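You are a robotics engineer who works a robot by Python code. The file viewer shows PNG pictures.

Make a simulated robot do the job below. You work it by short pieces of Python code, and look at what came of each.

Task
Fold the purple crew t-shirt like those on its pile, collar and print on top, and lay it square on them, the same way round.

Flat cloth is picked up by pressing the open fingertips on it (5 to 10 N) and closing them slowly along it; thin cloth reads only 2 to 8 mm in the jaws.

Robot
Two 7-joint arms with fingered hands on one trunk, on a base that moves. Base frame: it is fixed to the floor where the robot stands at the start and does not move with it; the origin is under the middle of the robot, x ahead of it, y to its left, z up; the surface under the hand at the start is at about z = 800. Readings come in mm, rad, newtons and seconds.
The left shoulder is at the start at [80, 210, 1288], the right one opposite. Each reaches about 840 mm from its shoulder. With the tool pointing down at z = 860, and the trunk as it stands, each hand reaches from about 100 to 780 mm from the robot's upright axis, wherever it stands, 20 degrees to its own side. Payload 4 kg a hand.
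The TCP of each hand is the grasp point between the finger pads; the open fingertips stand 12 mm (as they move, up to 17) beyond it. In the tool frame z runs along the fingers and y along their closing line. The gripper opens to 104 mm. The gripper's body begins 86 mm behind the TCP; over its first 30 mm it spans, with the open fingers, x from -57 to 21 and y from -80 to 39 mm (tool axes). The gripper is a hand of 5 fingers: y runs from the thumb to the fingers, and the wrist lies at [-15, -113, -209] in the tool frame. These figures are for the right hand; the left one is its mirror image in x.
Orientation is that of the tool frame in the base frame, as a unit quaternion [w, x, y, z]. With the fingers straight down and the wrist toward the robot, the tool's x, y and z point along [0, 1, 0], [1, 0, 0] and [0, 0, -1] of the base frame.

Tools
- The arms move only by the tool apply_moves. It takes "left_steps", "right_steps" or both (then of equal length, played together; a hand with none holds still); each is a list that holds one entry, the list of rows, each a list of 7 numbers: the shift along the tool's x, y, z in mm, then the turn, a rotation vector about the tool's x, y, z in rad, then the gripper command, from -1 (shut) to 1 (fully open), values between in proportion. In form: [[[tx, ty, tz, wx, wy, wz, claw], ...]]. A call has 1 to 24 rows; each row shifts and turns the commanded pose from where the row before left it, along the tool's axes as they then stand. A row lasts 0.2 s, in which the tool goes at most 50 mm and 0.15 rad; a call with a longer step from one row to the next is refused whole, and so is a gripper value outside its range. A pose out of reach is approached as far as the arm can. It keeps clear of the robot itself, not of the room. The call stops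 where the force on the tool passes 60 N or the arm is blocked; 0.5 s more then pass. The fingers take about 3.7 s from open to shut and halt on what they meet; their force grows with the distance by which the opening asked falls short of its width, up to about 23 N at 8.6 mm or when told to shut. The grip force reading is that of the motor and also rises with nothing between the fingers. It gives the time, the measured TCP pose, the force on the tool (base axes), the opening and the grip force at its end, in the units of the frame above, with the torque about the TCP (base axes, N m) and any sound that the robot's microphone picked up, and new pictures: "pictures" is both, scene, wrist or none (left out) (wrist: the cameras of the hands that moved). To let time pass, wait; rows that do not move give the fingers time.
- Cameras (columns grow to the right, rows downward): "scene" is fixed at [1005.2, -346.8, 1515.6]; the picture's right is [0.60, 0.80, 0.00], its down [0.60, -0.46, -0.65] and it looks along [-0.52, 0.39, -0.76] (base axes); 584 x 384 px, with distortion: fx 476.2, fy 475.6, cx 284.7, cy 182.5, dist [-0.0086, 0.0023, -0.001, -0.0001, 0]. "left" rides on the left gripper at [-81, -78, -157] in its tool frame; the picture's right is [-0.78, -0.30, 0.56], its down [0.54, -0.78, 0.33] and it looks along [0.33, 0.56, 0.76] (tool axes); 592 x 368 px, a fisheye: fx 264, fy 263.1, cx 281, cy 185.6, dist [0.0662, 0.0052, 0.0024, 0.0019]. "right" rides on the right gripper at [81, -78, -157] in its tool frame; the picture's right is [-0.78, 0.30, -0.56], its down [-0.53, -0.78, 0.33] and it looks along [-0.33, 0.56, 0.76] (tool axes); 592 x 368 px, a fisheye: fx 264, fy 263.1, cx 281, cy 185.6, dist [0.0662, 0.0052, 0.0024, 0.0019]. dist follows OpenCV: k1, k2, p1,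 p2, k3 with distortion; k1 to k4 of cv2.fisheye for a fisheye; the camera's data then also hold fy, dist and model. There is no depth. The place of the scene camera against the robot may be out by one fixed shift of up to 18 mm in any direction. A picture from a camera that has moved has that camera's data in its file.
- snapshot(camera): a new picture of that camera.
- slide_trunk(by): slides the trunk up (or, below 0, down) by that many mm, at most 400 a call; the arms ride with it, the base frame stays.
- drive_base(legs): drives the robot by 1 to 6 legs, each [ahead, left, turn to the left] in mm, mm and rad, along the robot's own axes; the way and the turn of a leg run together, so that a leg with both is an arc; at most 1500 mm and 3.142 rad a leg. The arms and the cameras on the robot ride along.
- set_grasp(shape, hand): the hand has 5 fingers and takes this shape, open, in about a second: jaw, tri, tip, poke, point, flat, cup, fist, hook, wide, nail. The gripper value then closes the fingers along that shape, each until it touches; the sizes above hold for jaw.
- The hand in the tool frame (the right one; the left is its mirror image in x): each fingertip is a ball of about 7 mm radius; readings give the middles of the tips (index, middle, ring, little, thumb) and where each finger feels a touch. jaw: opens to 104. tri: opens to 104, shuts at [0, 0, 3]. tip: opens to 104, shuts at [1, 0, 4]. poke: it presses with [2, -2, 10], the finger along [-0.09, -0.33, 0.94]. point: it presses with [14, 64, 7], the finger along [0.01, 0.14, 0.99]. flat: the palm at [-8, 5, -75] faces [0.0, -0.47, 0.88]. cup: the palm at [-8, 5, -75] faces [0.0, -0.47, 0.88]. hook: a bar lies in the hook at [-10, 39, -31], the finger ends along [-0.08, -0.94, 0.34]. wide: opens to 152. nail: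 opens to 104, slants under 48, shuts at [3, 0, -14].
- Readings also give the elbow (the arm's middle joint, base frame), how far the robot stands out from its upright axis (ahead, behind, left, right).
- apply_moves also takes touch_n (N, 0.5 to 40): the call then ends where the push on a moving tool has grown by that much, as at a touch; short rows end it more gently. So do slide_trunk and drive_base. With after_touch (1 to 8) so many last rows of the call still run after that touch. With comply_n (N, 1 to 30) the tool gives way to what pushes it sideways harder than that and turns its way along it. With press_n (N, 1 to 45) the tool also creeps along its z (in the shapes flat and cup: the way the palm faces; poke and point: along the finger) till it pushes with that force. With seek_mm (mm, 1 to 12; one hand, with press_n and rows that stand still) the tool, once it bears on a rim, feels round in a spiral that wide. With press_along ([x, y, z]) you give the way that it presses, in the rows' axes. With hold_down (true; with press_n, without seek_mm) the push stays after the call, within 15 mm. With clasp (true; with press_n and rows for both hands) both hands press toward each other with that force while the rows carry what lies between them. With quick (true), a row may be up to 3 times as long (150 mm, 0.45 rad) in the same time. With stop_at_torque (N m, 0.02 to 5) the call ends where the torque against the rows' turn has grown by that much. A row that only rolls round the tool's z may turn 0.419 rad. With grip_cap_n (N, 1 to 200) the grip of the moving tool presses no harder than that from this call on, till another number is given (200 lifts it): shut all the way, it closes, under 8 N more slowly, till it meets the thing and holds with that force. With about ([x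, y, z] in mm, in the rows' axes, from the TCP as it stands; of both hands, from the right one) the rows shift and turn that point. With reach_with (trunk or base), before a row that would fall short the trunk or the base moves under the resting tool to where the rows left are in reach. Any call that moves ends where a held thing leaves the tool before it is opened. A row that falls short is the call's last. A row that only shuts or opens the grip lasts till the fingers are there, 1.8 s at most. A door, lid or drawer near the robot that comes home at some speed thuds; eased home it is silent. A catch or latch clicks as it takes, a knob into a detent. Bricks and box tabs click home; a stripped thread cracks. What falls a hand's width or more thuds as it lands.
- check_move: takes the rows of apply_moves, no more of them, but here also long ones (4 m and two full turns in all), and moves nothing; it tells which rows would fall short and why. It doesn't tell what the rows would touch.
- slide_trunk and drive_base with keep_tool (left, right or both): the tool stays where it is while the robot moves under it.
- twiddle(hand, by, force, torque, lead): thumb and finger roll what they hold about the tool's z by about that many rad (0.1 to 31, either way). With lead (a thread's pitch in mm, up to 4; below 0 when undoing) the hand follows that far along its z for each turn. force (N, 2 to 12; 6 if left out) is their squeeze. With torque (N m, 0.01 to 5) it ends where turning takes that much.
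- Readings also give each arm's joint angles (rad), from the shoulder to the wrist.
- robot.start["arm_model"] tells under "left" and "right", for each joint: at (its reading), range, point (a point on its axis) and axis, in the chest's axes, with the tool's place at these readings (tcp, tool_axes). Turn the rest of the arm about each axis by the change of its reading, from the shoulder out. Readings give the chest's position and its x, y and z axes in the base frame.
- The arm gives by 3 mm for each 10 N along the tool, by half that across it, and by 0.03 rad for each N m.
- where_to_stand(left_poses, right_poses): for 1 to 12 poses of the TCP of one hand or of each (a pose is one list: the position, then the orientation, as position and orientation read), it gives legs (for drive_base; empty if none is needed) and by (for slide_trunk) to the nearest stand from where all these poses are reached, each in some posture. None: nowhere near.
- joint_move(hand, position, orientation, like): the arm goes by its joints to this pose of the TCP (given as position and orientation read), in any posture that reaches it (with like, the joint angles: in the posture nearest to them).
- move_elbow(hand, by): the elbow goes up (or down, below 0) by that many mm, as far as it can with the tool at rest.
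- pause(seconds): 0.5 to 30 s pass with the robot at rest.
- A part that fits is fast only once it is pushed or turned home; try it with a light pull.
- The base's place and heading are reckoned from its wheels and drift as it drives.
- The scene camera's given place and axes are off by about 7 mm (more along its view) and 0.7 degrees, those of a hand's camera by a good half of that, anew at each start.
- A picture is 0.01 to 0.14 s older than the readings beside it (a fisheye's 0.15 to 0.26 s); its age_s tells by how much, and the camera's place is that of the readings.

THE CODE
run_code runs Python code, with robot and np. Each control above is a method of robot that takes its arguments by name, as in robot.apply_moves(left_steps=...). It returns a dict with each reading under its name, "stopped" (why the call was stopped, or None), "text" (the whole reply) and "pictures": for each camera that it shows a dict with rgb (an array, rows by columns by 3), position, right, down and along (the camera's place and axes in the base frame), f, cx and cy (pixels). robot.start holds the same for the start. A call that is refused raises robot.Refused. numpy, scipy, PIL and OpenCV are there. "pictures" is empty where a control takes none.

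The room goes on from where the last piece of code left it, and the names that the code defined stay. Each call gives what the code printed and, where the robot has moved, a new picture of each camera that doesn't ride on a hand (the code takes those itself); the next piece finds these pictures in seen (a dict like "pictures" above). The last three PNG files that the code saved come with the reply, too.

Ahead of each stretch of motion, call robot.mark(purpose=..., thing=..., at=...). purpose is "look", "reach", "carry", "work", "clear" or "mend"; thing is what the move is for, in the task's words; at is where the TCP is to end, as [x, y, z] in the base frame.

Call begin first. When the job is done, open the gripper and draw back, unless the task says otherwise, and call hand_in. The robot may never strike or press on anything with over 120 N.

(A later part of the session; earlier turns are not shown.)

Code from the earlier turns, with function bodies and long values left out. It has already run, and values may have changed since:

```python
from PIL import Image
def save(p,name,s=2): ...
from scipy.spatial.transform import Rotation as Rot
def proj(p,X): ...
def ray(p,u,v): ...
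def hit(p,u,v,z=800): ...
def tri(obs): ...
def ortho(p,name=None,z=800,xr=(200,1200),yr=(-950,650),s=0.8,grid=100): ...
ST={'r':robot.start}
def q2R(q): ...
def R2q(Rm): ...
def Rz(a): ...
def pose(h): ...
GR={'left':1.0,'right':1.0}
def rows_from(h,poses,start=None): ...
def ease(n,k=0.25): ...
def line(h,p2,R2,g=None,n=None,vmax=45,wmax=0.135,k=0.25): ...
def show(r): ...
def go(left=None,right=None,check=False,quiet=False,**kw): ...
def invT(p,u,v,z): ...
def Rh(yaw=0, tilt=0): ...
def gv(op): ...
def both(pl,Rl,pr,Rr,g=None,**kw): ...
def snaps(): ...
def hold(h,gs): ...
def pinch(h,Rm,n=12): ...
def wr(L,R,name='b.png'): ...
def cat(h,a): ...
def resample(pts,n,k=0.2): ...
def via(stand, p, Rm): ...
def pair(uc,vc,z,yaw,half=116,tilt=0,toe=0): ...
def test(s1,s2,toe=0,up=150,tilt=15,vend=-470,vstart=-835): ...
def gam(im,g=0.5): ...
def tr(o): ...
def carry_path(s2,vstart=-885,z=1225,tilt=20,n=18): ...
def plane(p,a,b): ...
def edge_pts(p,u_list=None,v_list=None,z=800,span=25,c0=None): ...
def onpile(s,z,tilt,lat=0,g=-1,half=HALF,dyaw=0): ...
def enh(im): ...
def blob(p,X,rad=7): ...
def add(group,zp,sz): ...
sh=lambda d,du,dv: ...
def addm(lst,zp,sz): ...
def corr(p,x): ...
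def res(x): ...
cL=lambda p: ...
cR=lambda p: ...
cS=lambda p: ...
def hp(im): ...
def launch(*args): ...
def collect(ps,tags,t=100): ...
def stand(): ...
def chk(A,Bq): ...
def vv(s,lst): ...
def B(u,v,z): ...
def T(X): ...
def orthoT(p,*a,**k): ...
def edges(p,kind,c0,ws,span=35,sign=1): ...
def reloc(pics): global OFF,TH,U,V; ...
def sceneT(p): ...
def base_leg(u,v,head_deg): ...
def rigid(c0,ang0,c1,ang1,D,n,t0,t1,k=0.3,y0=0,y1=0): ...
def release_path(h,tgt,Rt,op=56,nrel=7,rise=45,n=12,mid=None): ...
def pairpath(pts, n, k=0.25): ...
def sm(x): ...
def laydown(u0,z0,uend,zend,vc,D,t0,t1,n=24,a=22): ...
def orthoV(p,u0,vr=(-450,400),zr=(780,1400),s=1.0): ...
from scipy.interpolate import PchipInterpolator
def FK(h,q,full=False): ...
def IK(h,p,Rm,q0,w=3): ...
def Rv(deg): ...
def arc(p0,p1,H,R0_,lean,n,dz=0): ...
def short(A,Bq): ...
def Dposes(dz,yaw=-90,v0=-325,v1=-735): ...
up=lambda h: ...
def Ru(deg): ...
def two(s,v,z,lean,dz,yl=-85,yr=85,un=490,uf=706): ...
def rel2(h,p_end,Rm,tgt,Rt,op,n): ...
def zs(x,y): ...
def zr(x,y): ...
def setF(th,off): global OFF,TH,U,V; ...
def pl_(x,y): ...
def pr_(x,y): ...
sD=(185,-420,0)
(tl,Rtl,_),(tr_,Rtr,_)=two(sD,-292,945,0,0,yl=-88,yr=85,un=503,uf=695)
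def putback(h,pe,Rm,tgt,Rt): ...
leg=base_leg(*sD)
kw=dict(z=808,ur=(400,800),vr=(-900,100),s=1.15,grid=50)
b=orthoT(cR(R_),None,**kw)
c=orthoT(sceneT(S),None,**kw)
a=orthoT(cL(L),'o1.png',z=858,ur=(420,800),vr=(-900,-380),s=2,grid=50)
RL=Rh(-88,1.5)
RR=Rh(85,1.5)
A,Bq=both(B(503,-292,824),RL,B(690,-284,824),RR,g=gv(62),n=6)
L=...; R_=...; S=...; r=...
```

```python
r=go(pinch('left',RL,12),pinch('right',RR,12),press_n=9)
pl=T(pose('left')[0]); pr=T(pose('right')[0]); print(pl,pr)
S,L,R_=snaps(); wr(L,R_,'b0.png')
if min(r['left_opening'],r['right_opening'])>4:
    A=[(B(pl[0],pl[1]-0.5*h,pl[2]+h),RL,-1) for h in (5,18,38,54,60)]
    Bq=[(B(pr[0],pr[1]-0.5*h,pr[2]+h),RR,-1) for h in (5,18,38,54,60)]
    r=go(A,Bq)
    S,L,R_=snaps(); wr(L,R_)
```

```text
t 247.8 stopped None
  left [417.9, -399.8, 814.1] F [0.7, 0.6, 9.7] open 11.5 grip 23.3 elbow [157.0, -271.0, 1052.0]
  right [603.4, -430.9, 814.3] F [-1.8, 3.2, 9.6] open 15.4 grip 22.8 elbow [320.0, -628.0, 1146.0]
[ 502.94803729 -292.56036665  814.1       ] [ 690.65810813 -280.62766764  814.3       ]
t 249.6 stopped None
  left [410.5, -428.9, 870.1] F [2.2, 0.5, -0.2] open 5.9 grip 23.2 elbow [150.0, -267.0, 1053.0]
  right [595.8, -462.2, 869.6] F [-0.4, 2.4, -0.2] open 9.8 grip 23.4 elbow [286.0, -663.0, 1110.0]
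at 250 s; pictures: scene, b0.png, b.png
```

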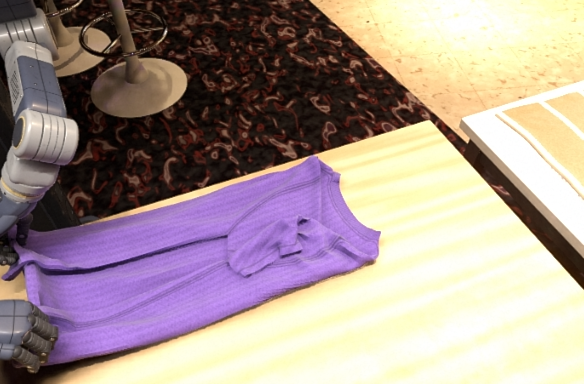

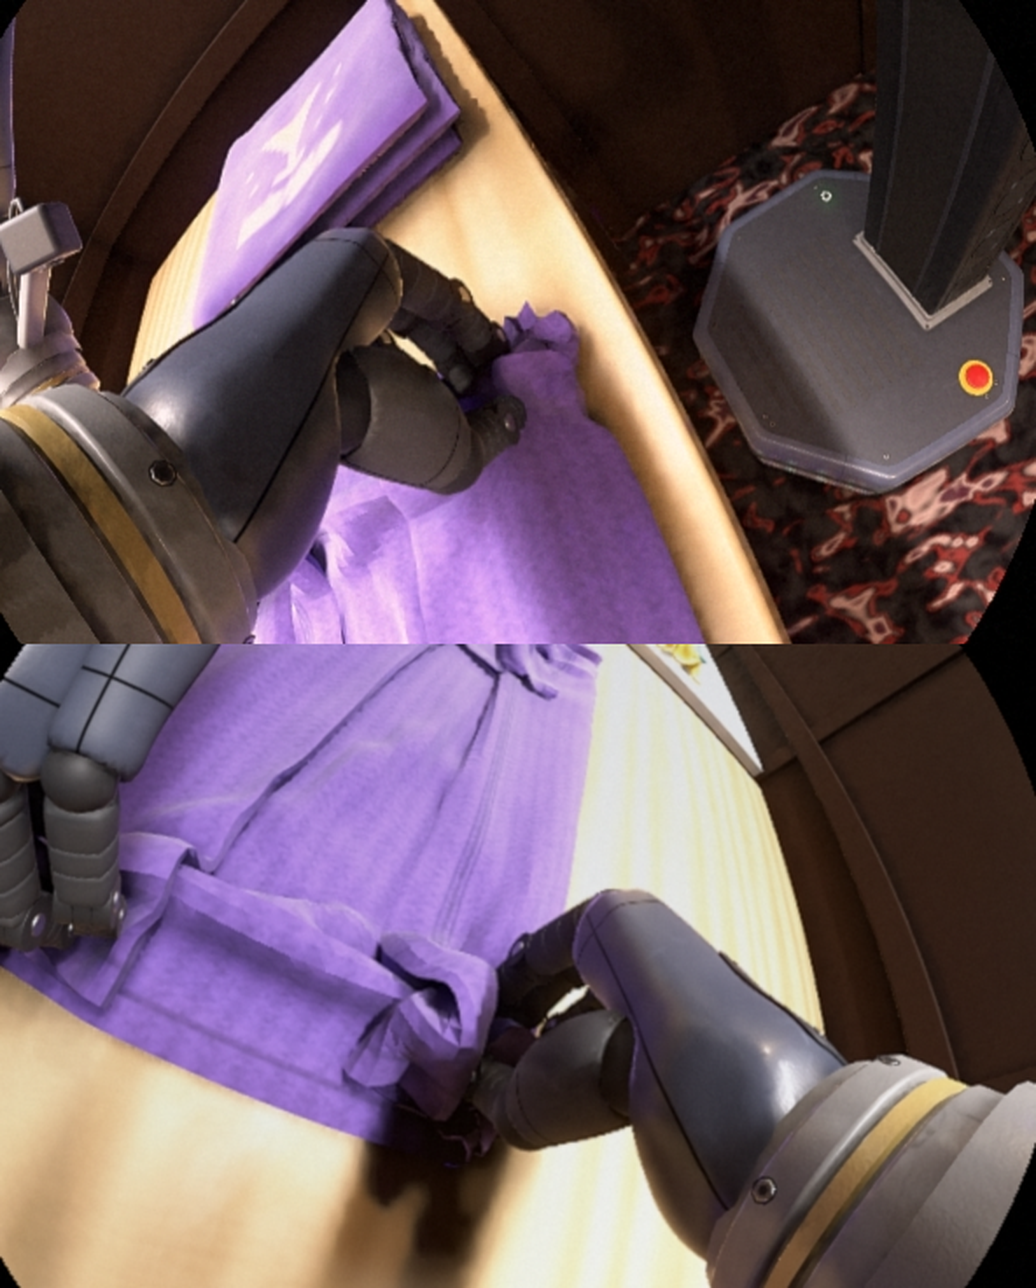

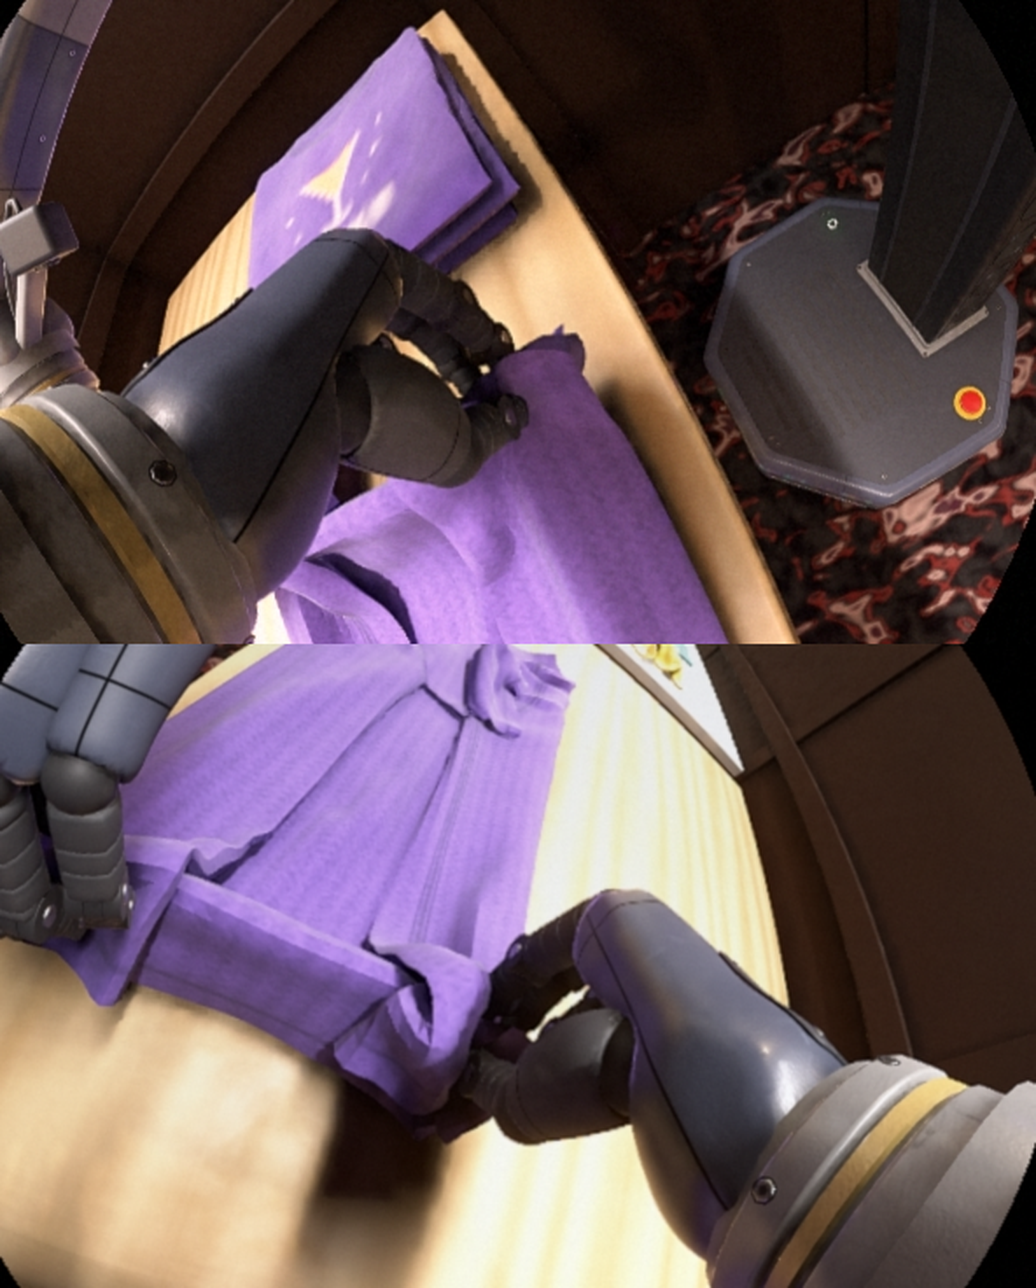

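```python
pl=T(pose('left')[0]); pr=T(pose('right')[0]); print(pl,pr)
wl=np.array([pl,(506,-375,912),(514,-490,928),(521,-630,922),(523,-672,910),(523,-676,897),(523,-671,884)],float)
wr_=np.array([pr,(694,-363,912),(702,-476,928),(709,-613,922),(711,-654,910),(711,-658,897),(711,-653,884)],float)
tt=np.r_[0,np.cumsum(np.linalg.norm(np.diff(wl,axis=0),axis=1))]
W=PchipInterpolator(tt,np.c_[wl,wr_])(ease(17,0.3)*tt[-1])
RR2=Rh(80,1.5)
A=[(B(*w[:3]),RL,-1) for w in W]; Bq=[(B(*w[3:]),Rh(85-5*(i+1)/17,1.5),-1) for i,w in enumerate(W)]
print(np.round(W[:,:3]).astype(int).tolist())
if chk(A,Bq):
    robot.mark(purpose='carry',thing='purple crew t-shirt',at=list(map(float,A[-1][0])))
    r=go(A,Bq); print(r['stands out'])
    S,L,R_=snaps(); wr(L,R_)
    kw=dict(z=864,ur=(400,800),vr=(-900,-200),s=1.5,grid=50)
    a=orthoT(cL(L),None,**kw); b=orthoT(cR(R_),None,**kw)
    Image.fromarray(np.vstack([a,b])).save('o1.png')
    c=orthoT(sceneT(S),'o2.png',z=808,ur=(420,900),vr=(-400,200),s=1.5,grid=50)
```

```text
[ 502.36487994 -322.58085844  870.1       ] [ 690.38088103 -312.83594522  869.6       ]
[[503, -325, 873], [503, -332, 881], [504, -344, 893], [505, -362, 907], [507, -388, 915], [509, -420, 922], [512, -454, 926], [514, -487, 928], [516, -521, 928], [517, -554, 927], [519, -587, 925], [521, -620, 923], [522, -651, 919], [523, -671, 911], [523, -676, 896], [523, -673, 887], [523, -671, 884]]
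every row is in reach
t 253.9 stopped None
  left [352.3, -774.3, 883.8] F [2.1, -0.9, 2.5] open 2.4 grip 22.7 elbow [312.0, -368.0, 1088.0]
  right [538.9, -800.4, 884.7] F [-0.7, 3.0, 1.7] open 8.4 grip 22.9 elbow [239.0, -771.0, 1097.0]
[600.0, 270.0, 300.0, 400.0]
at 254 s; pictures: scene, b.png, o1.png, o2.png
```

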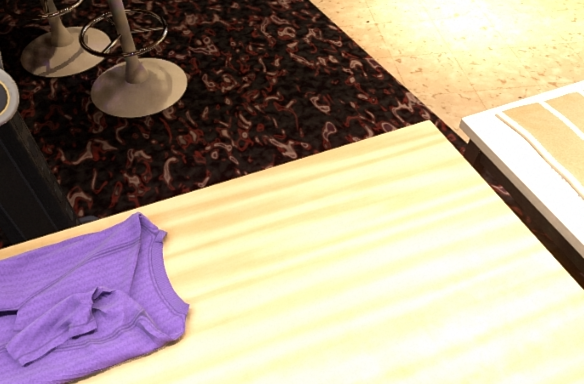

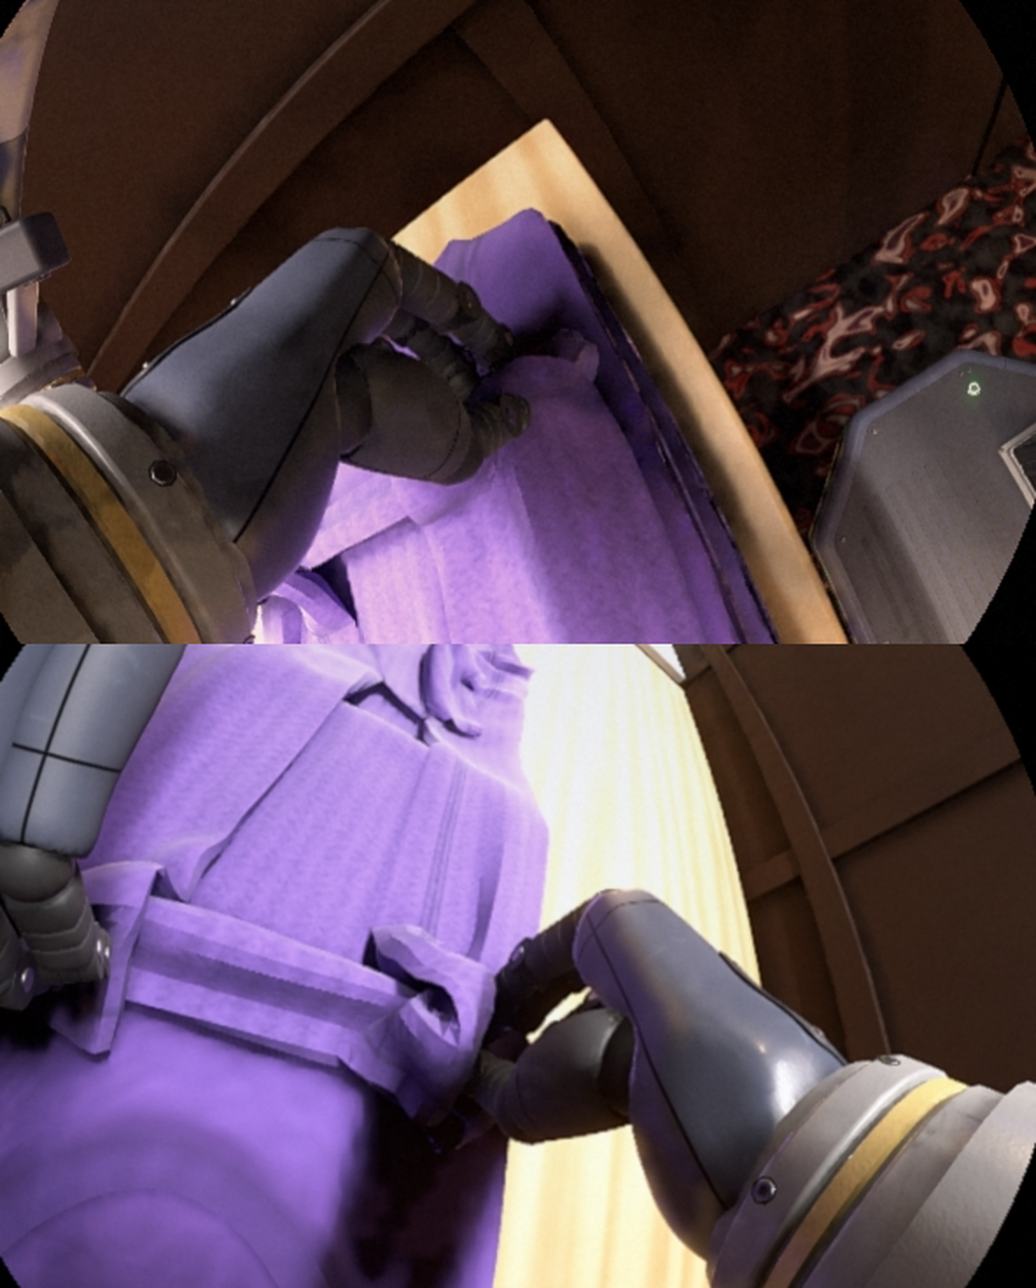

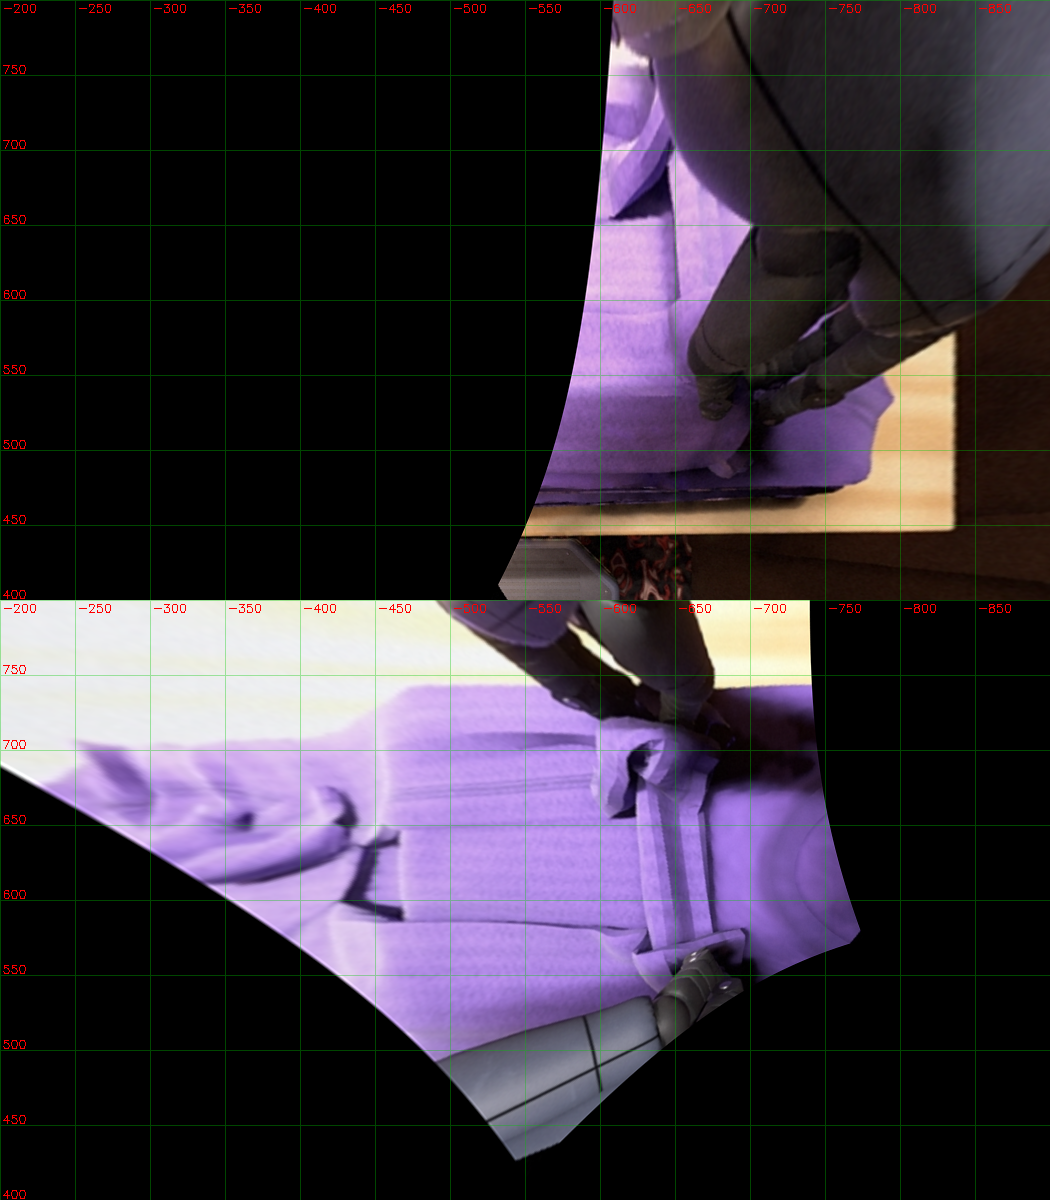

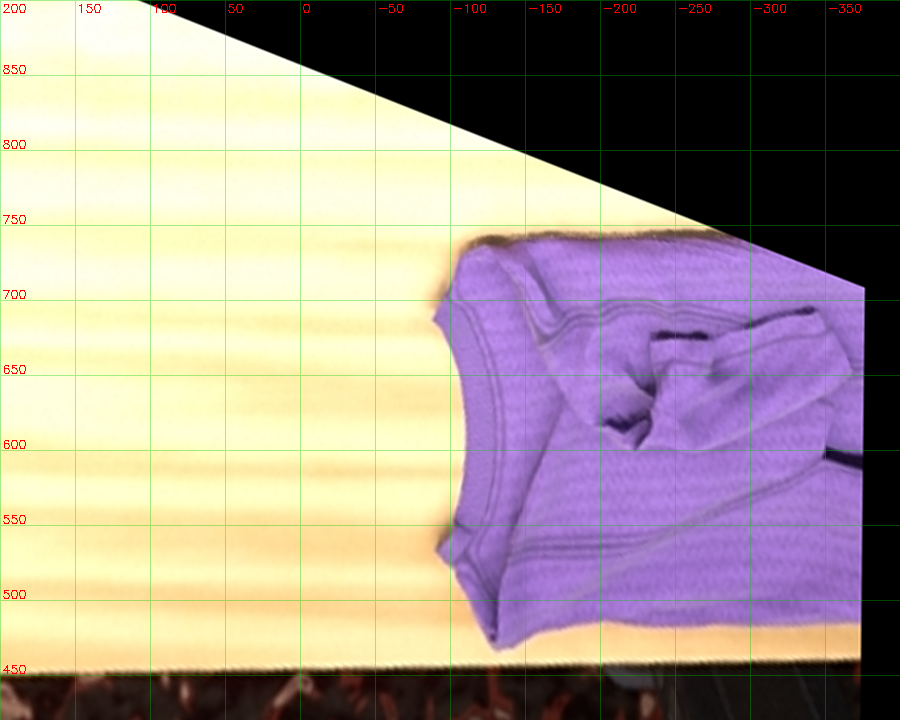

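```python
RR=Rh(80,1.5)
A=[(B(522,v,z),RL,-1) for v,z in [(-675,884),(-681,882),(-683,878)]]
Bq=[(B(710,v,z),RR,-1) for v,z in [(-657,884),(-663,882),(-665,878)]]
r=go(A,Bq)
ops=[4,16,24,32,40,48,56,62,62]; sh=[0,3,7,11,15,19,23,27,29]
A=[(B(522,-683-s,878),RL,gv(o) if i else -1) for i,(o,s) in enumerate(zip(ops,sh))]
Bq=[(B(710,-665-s,878),RR,gv(o) if i else -1) for i,(o,s) in enumerate(zip(ops,sh))]
r=go(A,Bq,press_n=4)
print(T(pose('left')[0]),T(pose('right')[0]))
S,L,R_=snaps(); wr(L,R_)
```

```text
t 255.1 stopped None
  left [346.5, -783.8, 879.2] F [1.1, 1.1, 2.8] open 2.4 grip 23.1 elbow [313.0, -378.0, 1092.0]
  right [535.1, -808.4, 878.4] F [-1.6, 3.3, 3.4] open 8.4 grip 22.5 elbow [239.0, -775.0, 1098.0]
t 257.4 stopped None
  left [341.8, -812.4, 875.5] F [0.4, 1.6, 1.5] open 64.8 grip 0.0 elbow [316.0, -404.0, 1106.0]
  right [527.9, -837.8, 876.1] F [0.5, 3.9, 0.6] open 55.3 grip 2.2 elbow [242.0, -788.0, 1105.0]
[ 522.7456302  -711.65227222  875.5       ] [ 709.74273473 -694.0325987   876.1       ]
at 257 s; pictures: scene, b.png
```

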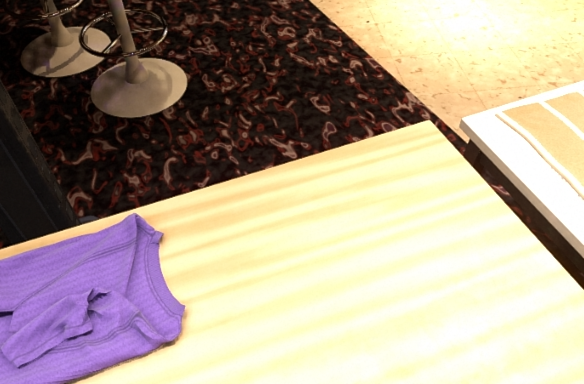

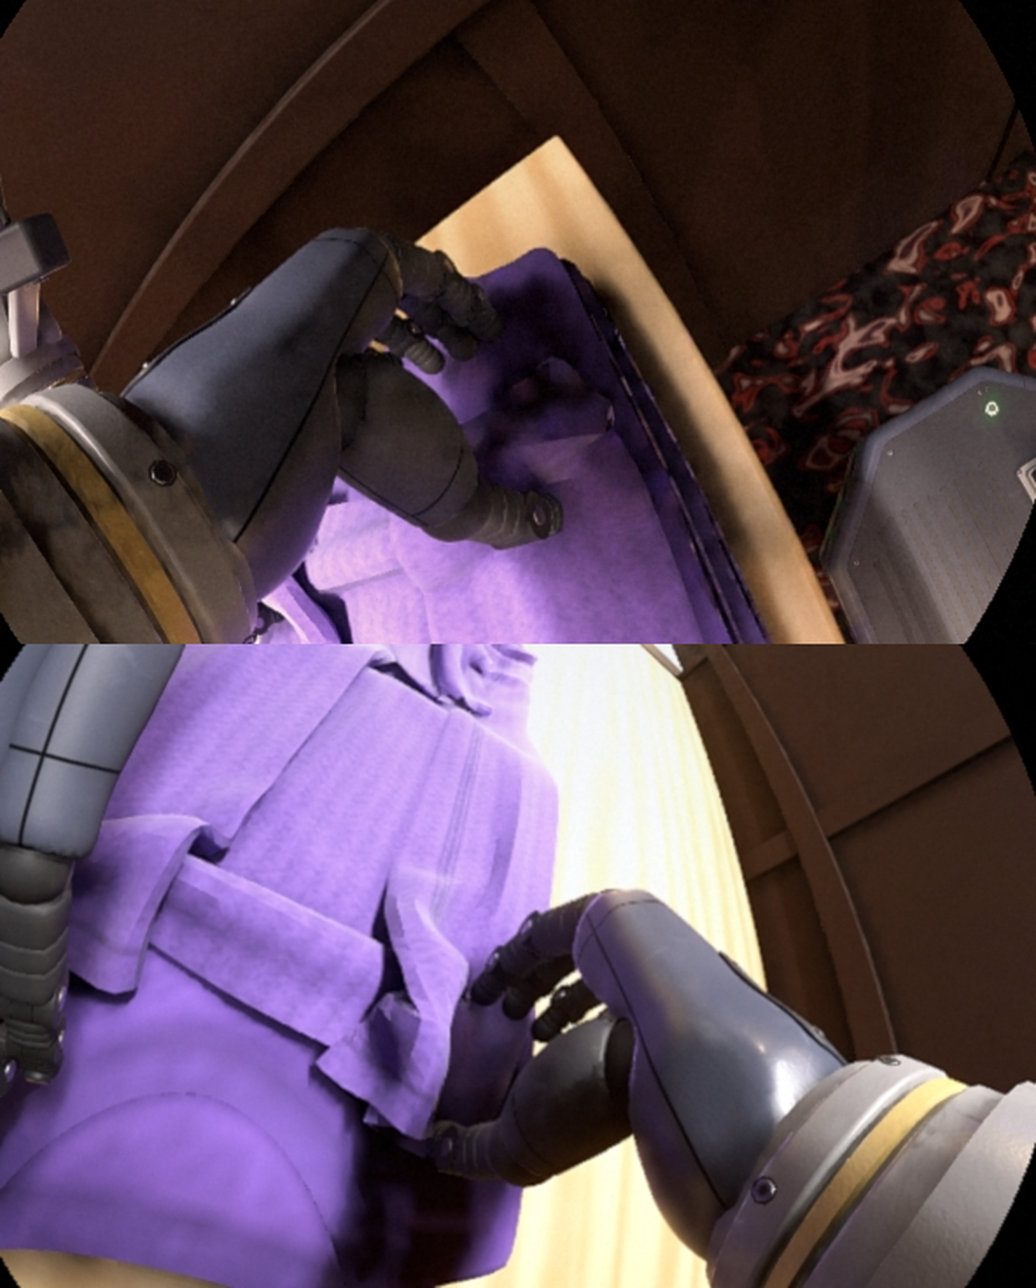

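```python
print([t for t in r['text'].split('\n') if 'touch' in t or 'fingertips' in t or 'mean' in t])
kw=dict(z=866,ur=(440,790),vr=(-820,-540),s=2,grid=50)
a=orthoT(cL(L),None,**kw); b=orthoT(cR(R_),None,**kw)
Image.fromarray(np.hstack([gam(a,.55),gam(b,.9)])).save('o1.png')
Image.fromarray(gam(L['rgb'][130:368,150:420],.5)).resize((1080,952),Image.LANCZOS).save('z1.png')
Image.fromarray(gam(R_['rgb'][60:330,0:320],1)).resize((1120,945),Image.LANCZOS).save('z2.png')
```

```text
['left_fingertips: [[-6.2, 38.3, 4.1], [10.3, 38.0, 4.2], [28.5, 38.7, 1.2], [41.3, 41.1, -11.4], [0.5, -45.2, 2.1]]', 'right_fingertips: [[6.1, 32.0, 4.4], [-11.0, 33.8, 4.1], [-28.1, 28.9, -0.2], [-43.1, 31.5, -12.0], [0.6, -36.7, 2.6]]']
at 257 s; pictures: o1.png, z1.png, z2.png
```

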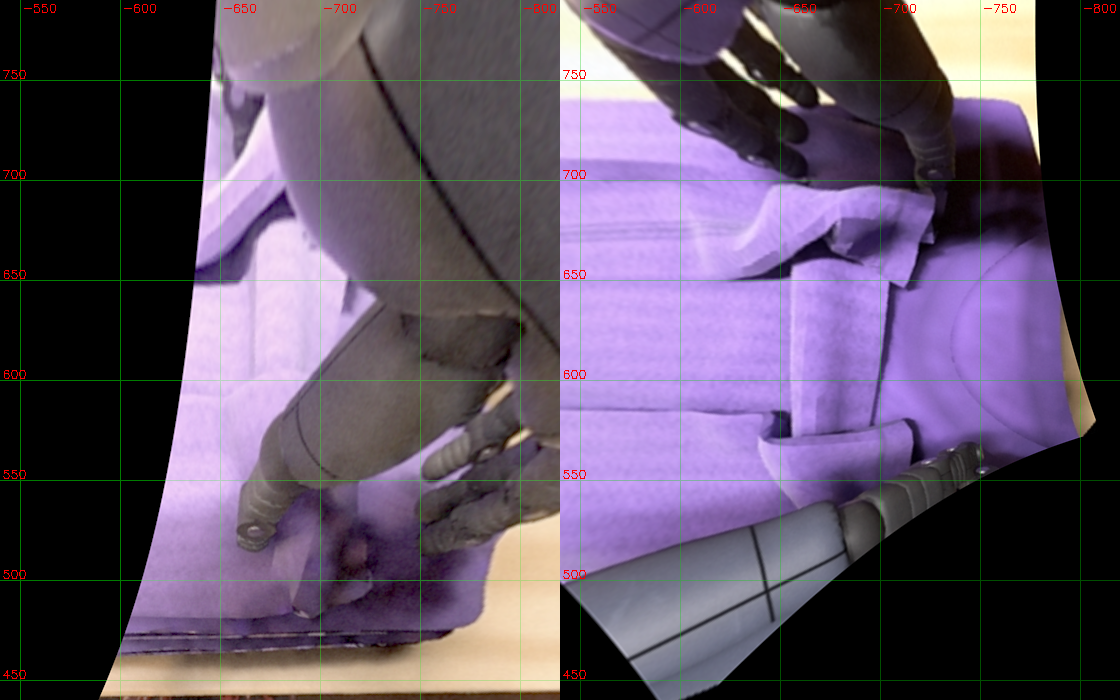

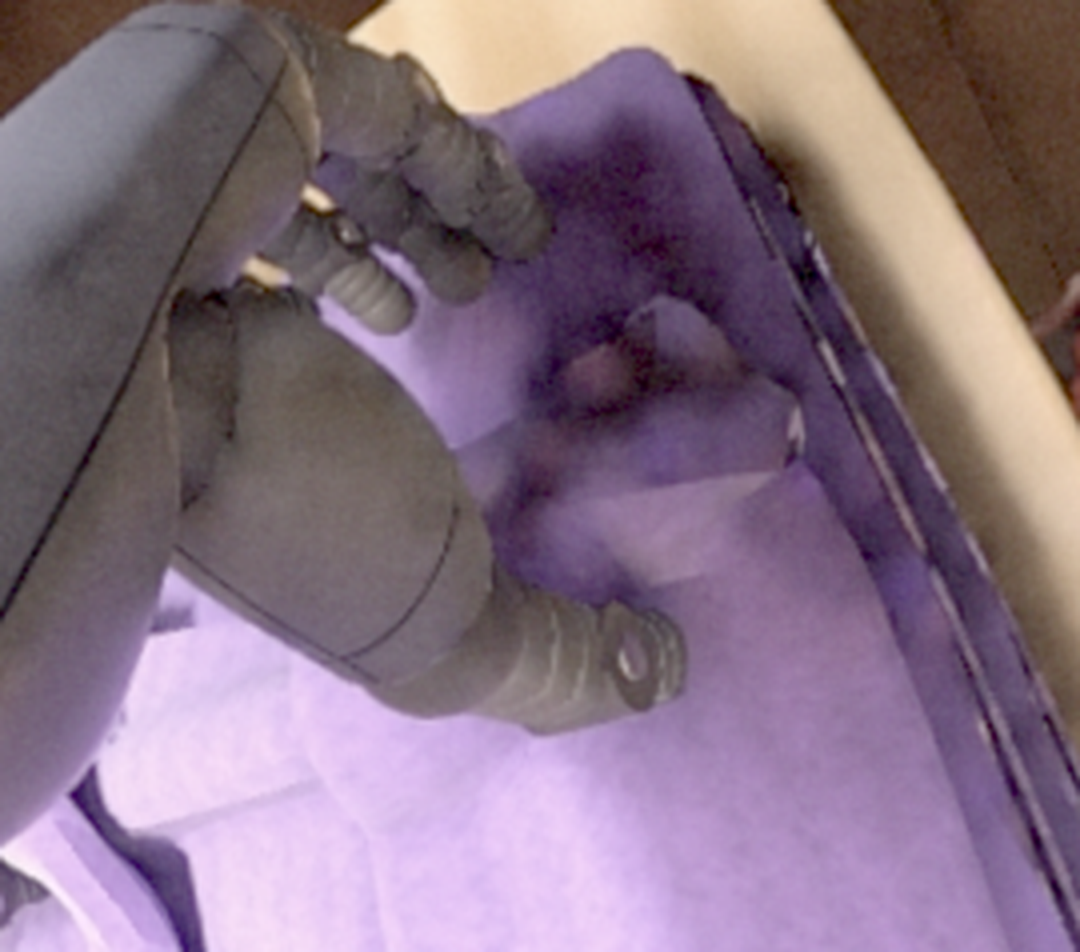

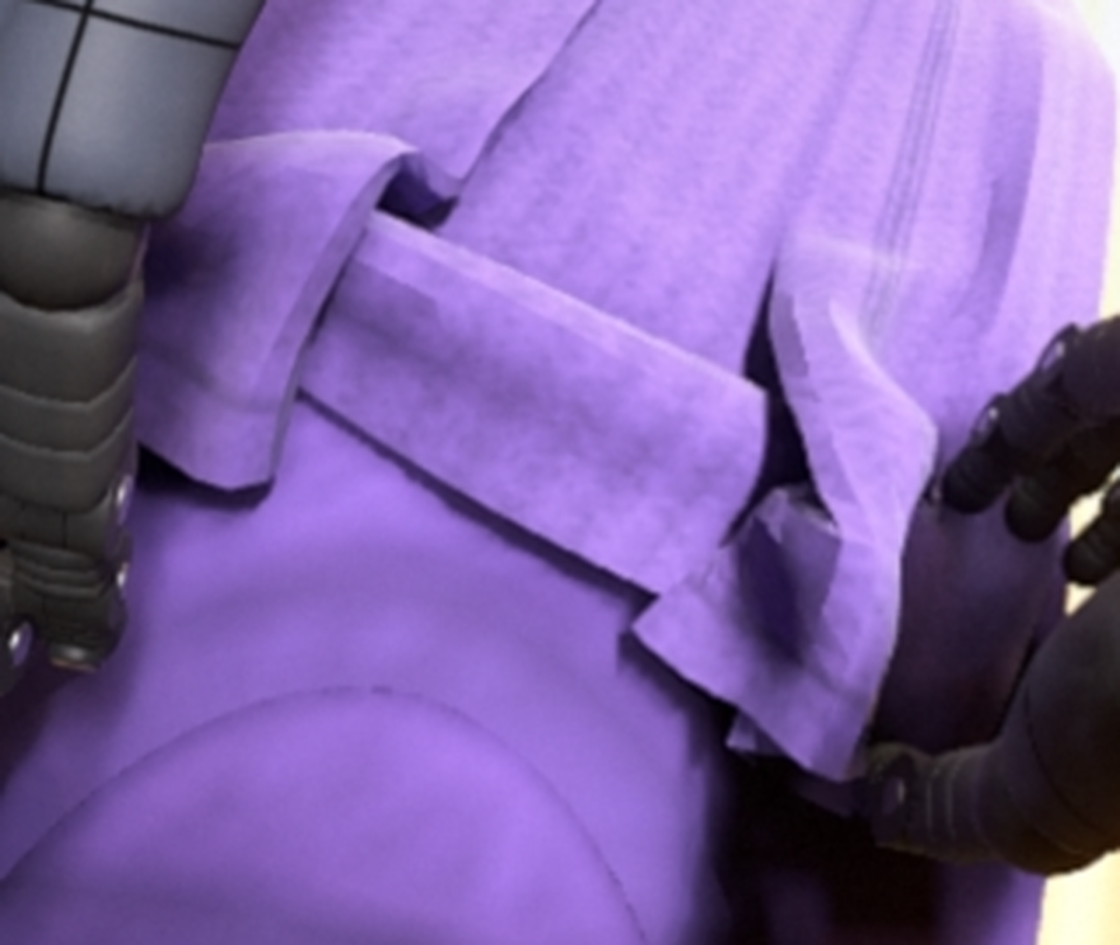

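```python
pl=T(pose('left')[0]); pr=T(pose('right')[0])
wl=np.array([pl,(524,-711,892),(535,-704,905),(548,-697,900),(550,-696,886)],float)
wr_=np.array([pr,(709,-695,893),(696,-701,908),(682,-706,902),(680,-706,887)],float)
tt=np.r_[0,np.cumsum(np.linalg.norm(np.diff(wl,axis=0),axis=1))]
W=PchipInterpolator(tt,np.c_[wl,wr_])(ease(9,0.2)*tt[-1])
ops=[60,58,48,36,24,14,14,14,14]
A=[(B(*w[:3]),RL,gv(o)) for w,o in zip(W,ops)]; Bq=[(B(*w[3:]),RR,gv(o)) for w,o in zip(W,ops)]
if chk(A,Bq):
    robot.mark(purpose='work',thing='purple crew t-shirt',at=list(map(float,B(550,-750,876))))
    r=go(A,Bq)
    r=go(hold('left',[GR['left']]*5),hold('right',[GR['right']]*5),press_n=4)
    pl=T(pose('left')[0]); pr=T(pose('right')[0]); print(pl,pr)
    A=[(B(pl[0],pl[1]-52*s,pl[2]),RL,GR['left']) for s in ease(8,0.25)]
    Bq=[(B(pr[0],pr[1]-34*s,pr[2]),RR,GR['right']) for s in ease(8,0.25)]
    r=go(A,Bq,press_n=4)
    print(T(pose('left')[0]),T(pose('right')[0]))
    S,L,R_=snaps(); wr(L,R_)
```

```text
every row is in reach
t 261.3 stopped None
  left [372.2, -802.4, 885.6] F [-0.9, -1.5, -0.5] open 10.5 grip 1.6 elbow [325.0, -398.0, 1107.0]
  right [496.6, -842.0, 886.7] F [-0.3, 2.0, 0.2] open 5.6 grip 0.7 elbow [217.0, -779.0, 1089.0]
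t 262.6 stopped None
  left [372.7, -803.3, 879.3] F [0.5, -1.6, 2.4] open 10.1 grip 0.7 elbow [325.0, -399.0, 1108.0]
  right [496.7, -841.8, 880.6] F [-0.7, 1.8, 1.7] open 6.3 grip 0.7 elbow [218.0, -780.0, 1089.0]
[ 550.76377272 -695.75876129  879.3       ] [ 680.27179267 -705.02821482  880.6       ]
t 264.6 stopped stopped in row 8 (left hand): the held thing left the tool; the commanded pose is now the measured one
  left [361.8, -847.0, 875.8] F [-0.2, -0.6, -0.8] open 14.3 grip 0.0 elbow [321.0, -446.0, 1136.0]
  right [489.8, -870.3, 874.4] F [-1.2, 2.2, 0.2] open 6.3 grip 0.2 elbow [223.0, -795.0, 1098.0]
[ 550.09516758 -740.79267037  875.8       ] [ 680.03896506 -734.35066     874.4       ]
at 265 s; pictures: scene, b.png
```

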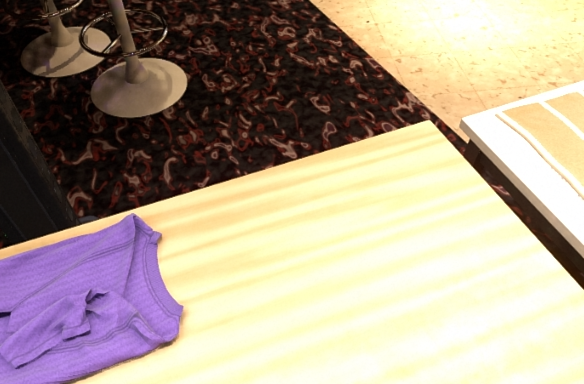

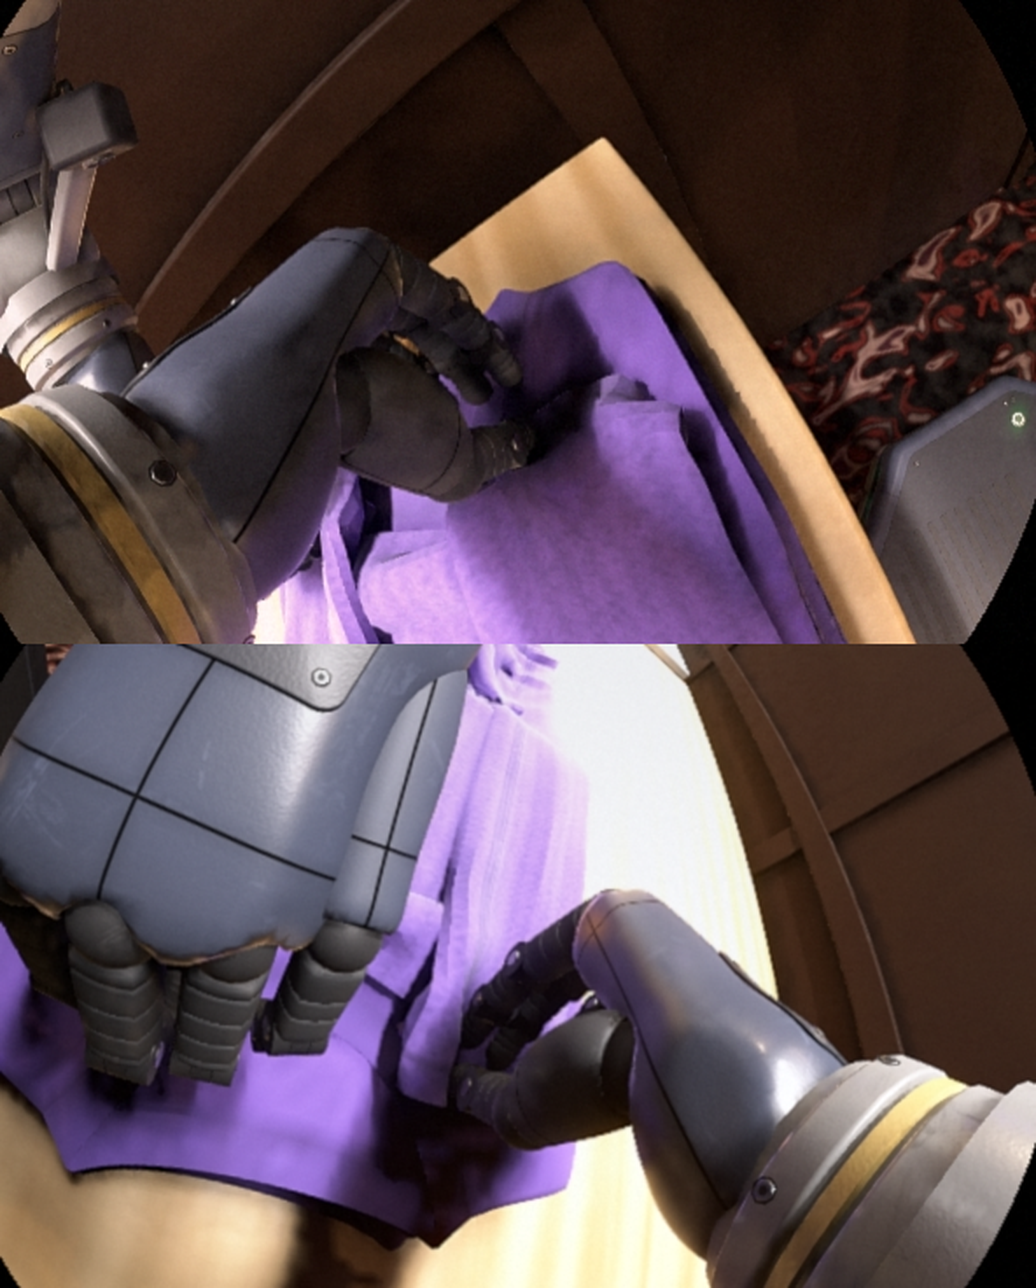

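```python
def swoop(h,tgt,Rt,op,n,up=0.8):
    p,Rm=pose(h); c=p.copy(); c[2]=p[2]+(tgt[2]-p[2])*up
    w=Rot.from_matrix(Rm.T@Rt).as_rotvec(); t=np.linspace(0,1,60)[:,None]; bez=(1-t)**2*p+2*t*(1-t)*c+t**2*tgt
    d=np.r_[0,np.cumsum(np.linalg.norm(np.diff(bez,axis=0),axis=1))]; out=[]
    for f in ease(n,0.25):
        out.append((np.array([np.interp(f*d[-1],d,bez[:,i]) for i in range(3)]),Rm@Rot.from_rotvec(w*f).as_matrix(),gv(op)))
    return out
A=swoop('left',B(515,-630,1000),RL,48,7); Bq=swoop('right',B(700,-650,1000),Rh(85,0),48,7)
if chk(A,Bq):
    robot.mark(purpose='reach',thing='purple crew t-shirt',at=list(map(float,B(527,-140,815))))
    r=go(A,Bq)
    S,L,R_=snaps(); wr(L,R_)
    kw=dict(z=865,ur=(420,800),vr=(-850,-250),s=1.7,grid=50)
    a=orthoT(cL(L),None,**kw); b=orthoT(cR(R_),None,**kw)
    Image.fromarray(np.vstack([gam(a,.8),b])).save('o1.png')
    c=orthoT(sceneT(S),'o2.png',z=808,ur=(420,800),vr=(-400,0),s=2.5,grid=50)
```

```text
every row is in reach
t 266.5 stopped None
  left [353.5, -731.2, 1000.0] F [-1.1, 0.0, 0.1] open 47.6 grip 0.1 elbow [318.0, -349.0, 1084.0]
  right [528.7, -793.5, 1000.1] F [0.1, 1.4, -0.8] open 45.1 grip 0.1 elbow [251.0, -778.0, 1106.0]
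at 266 s; pictures: scene, b.png, o1.png, o2.png
```

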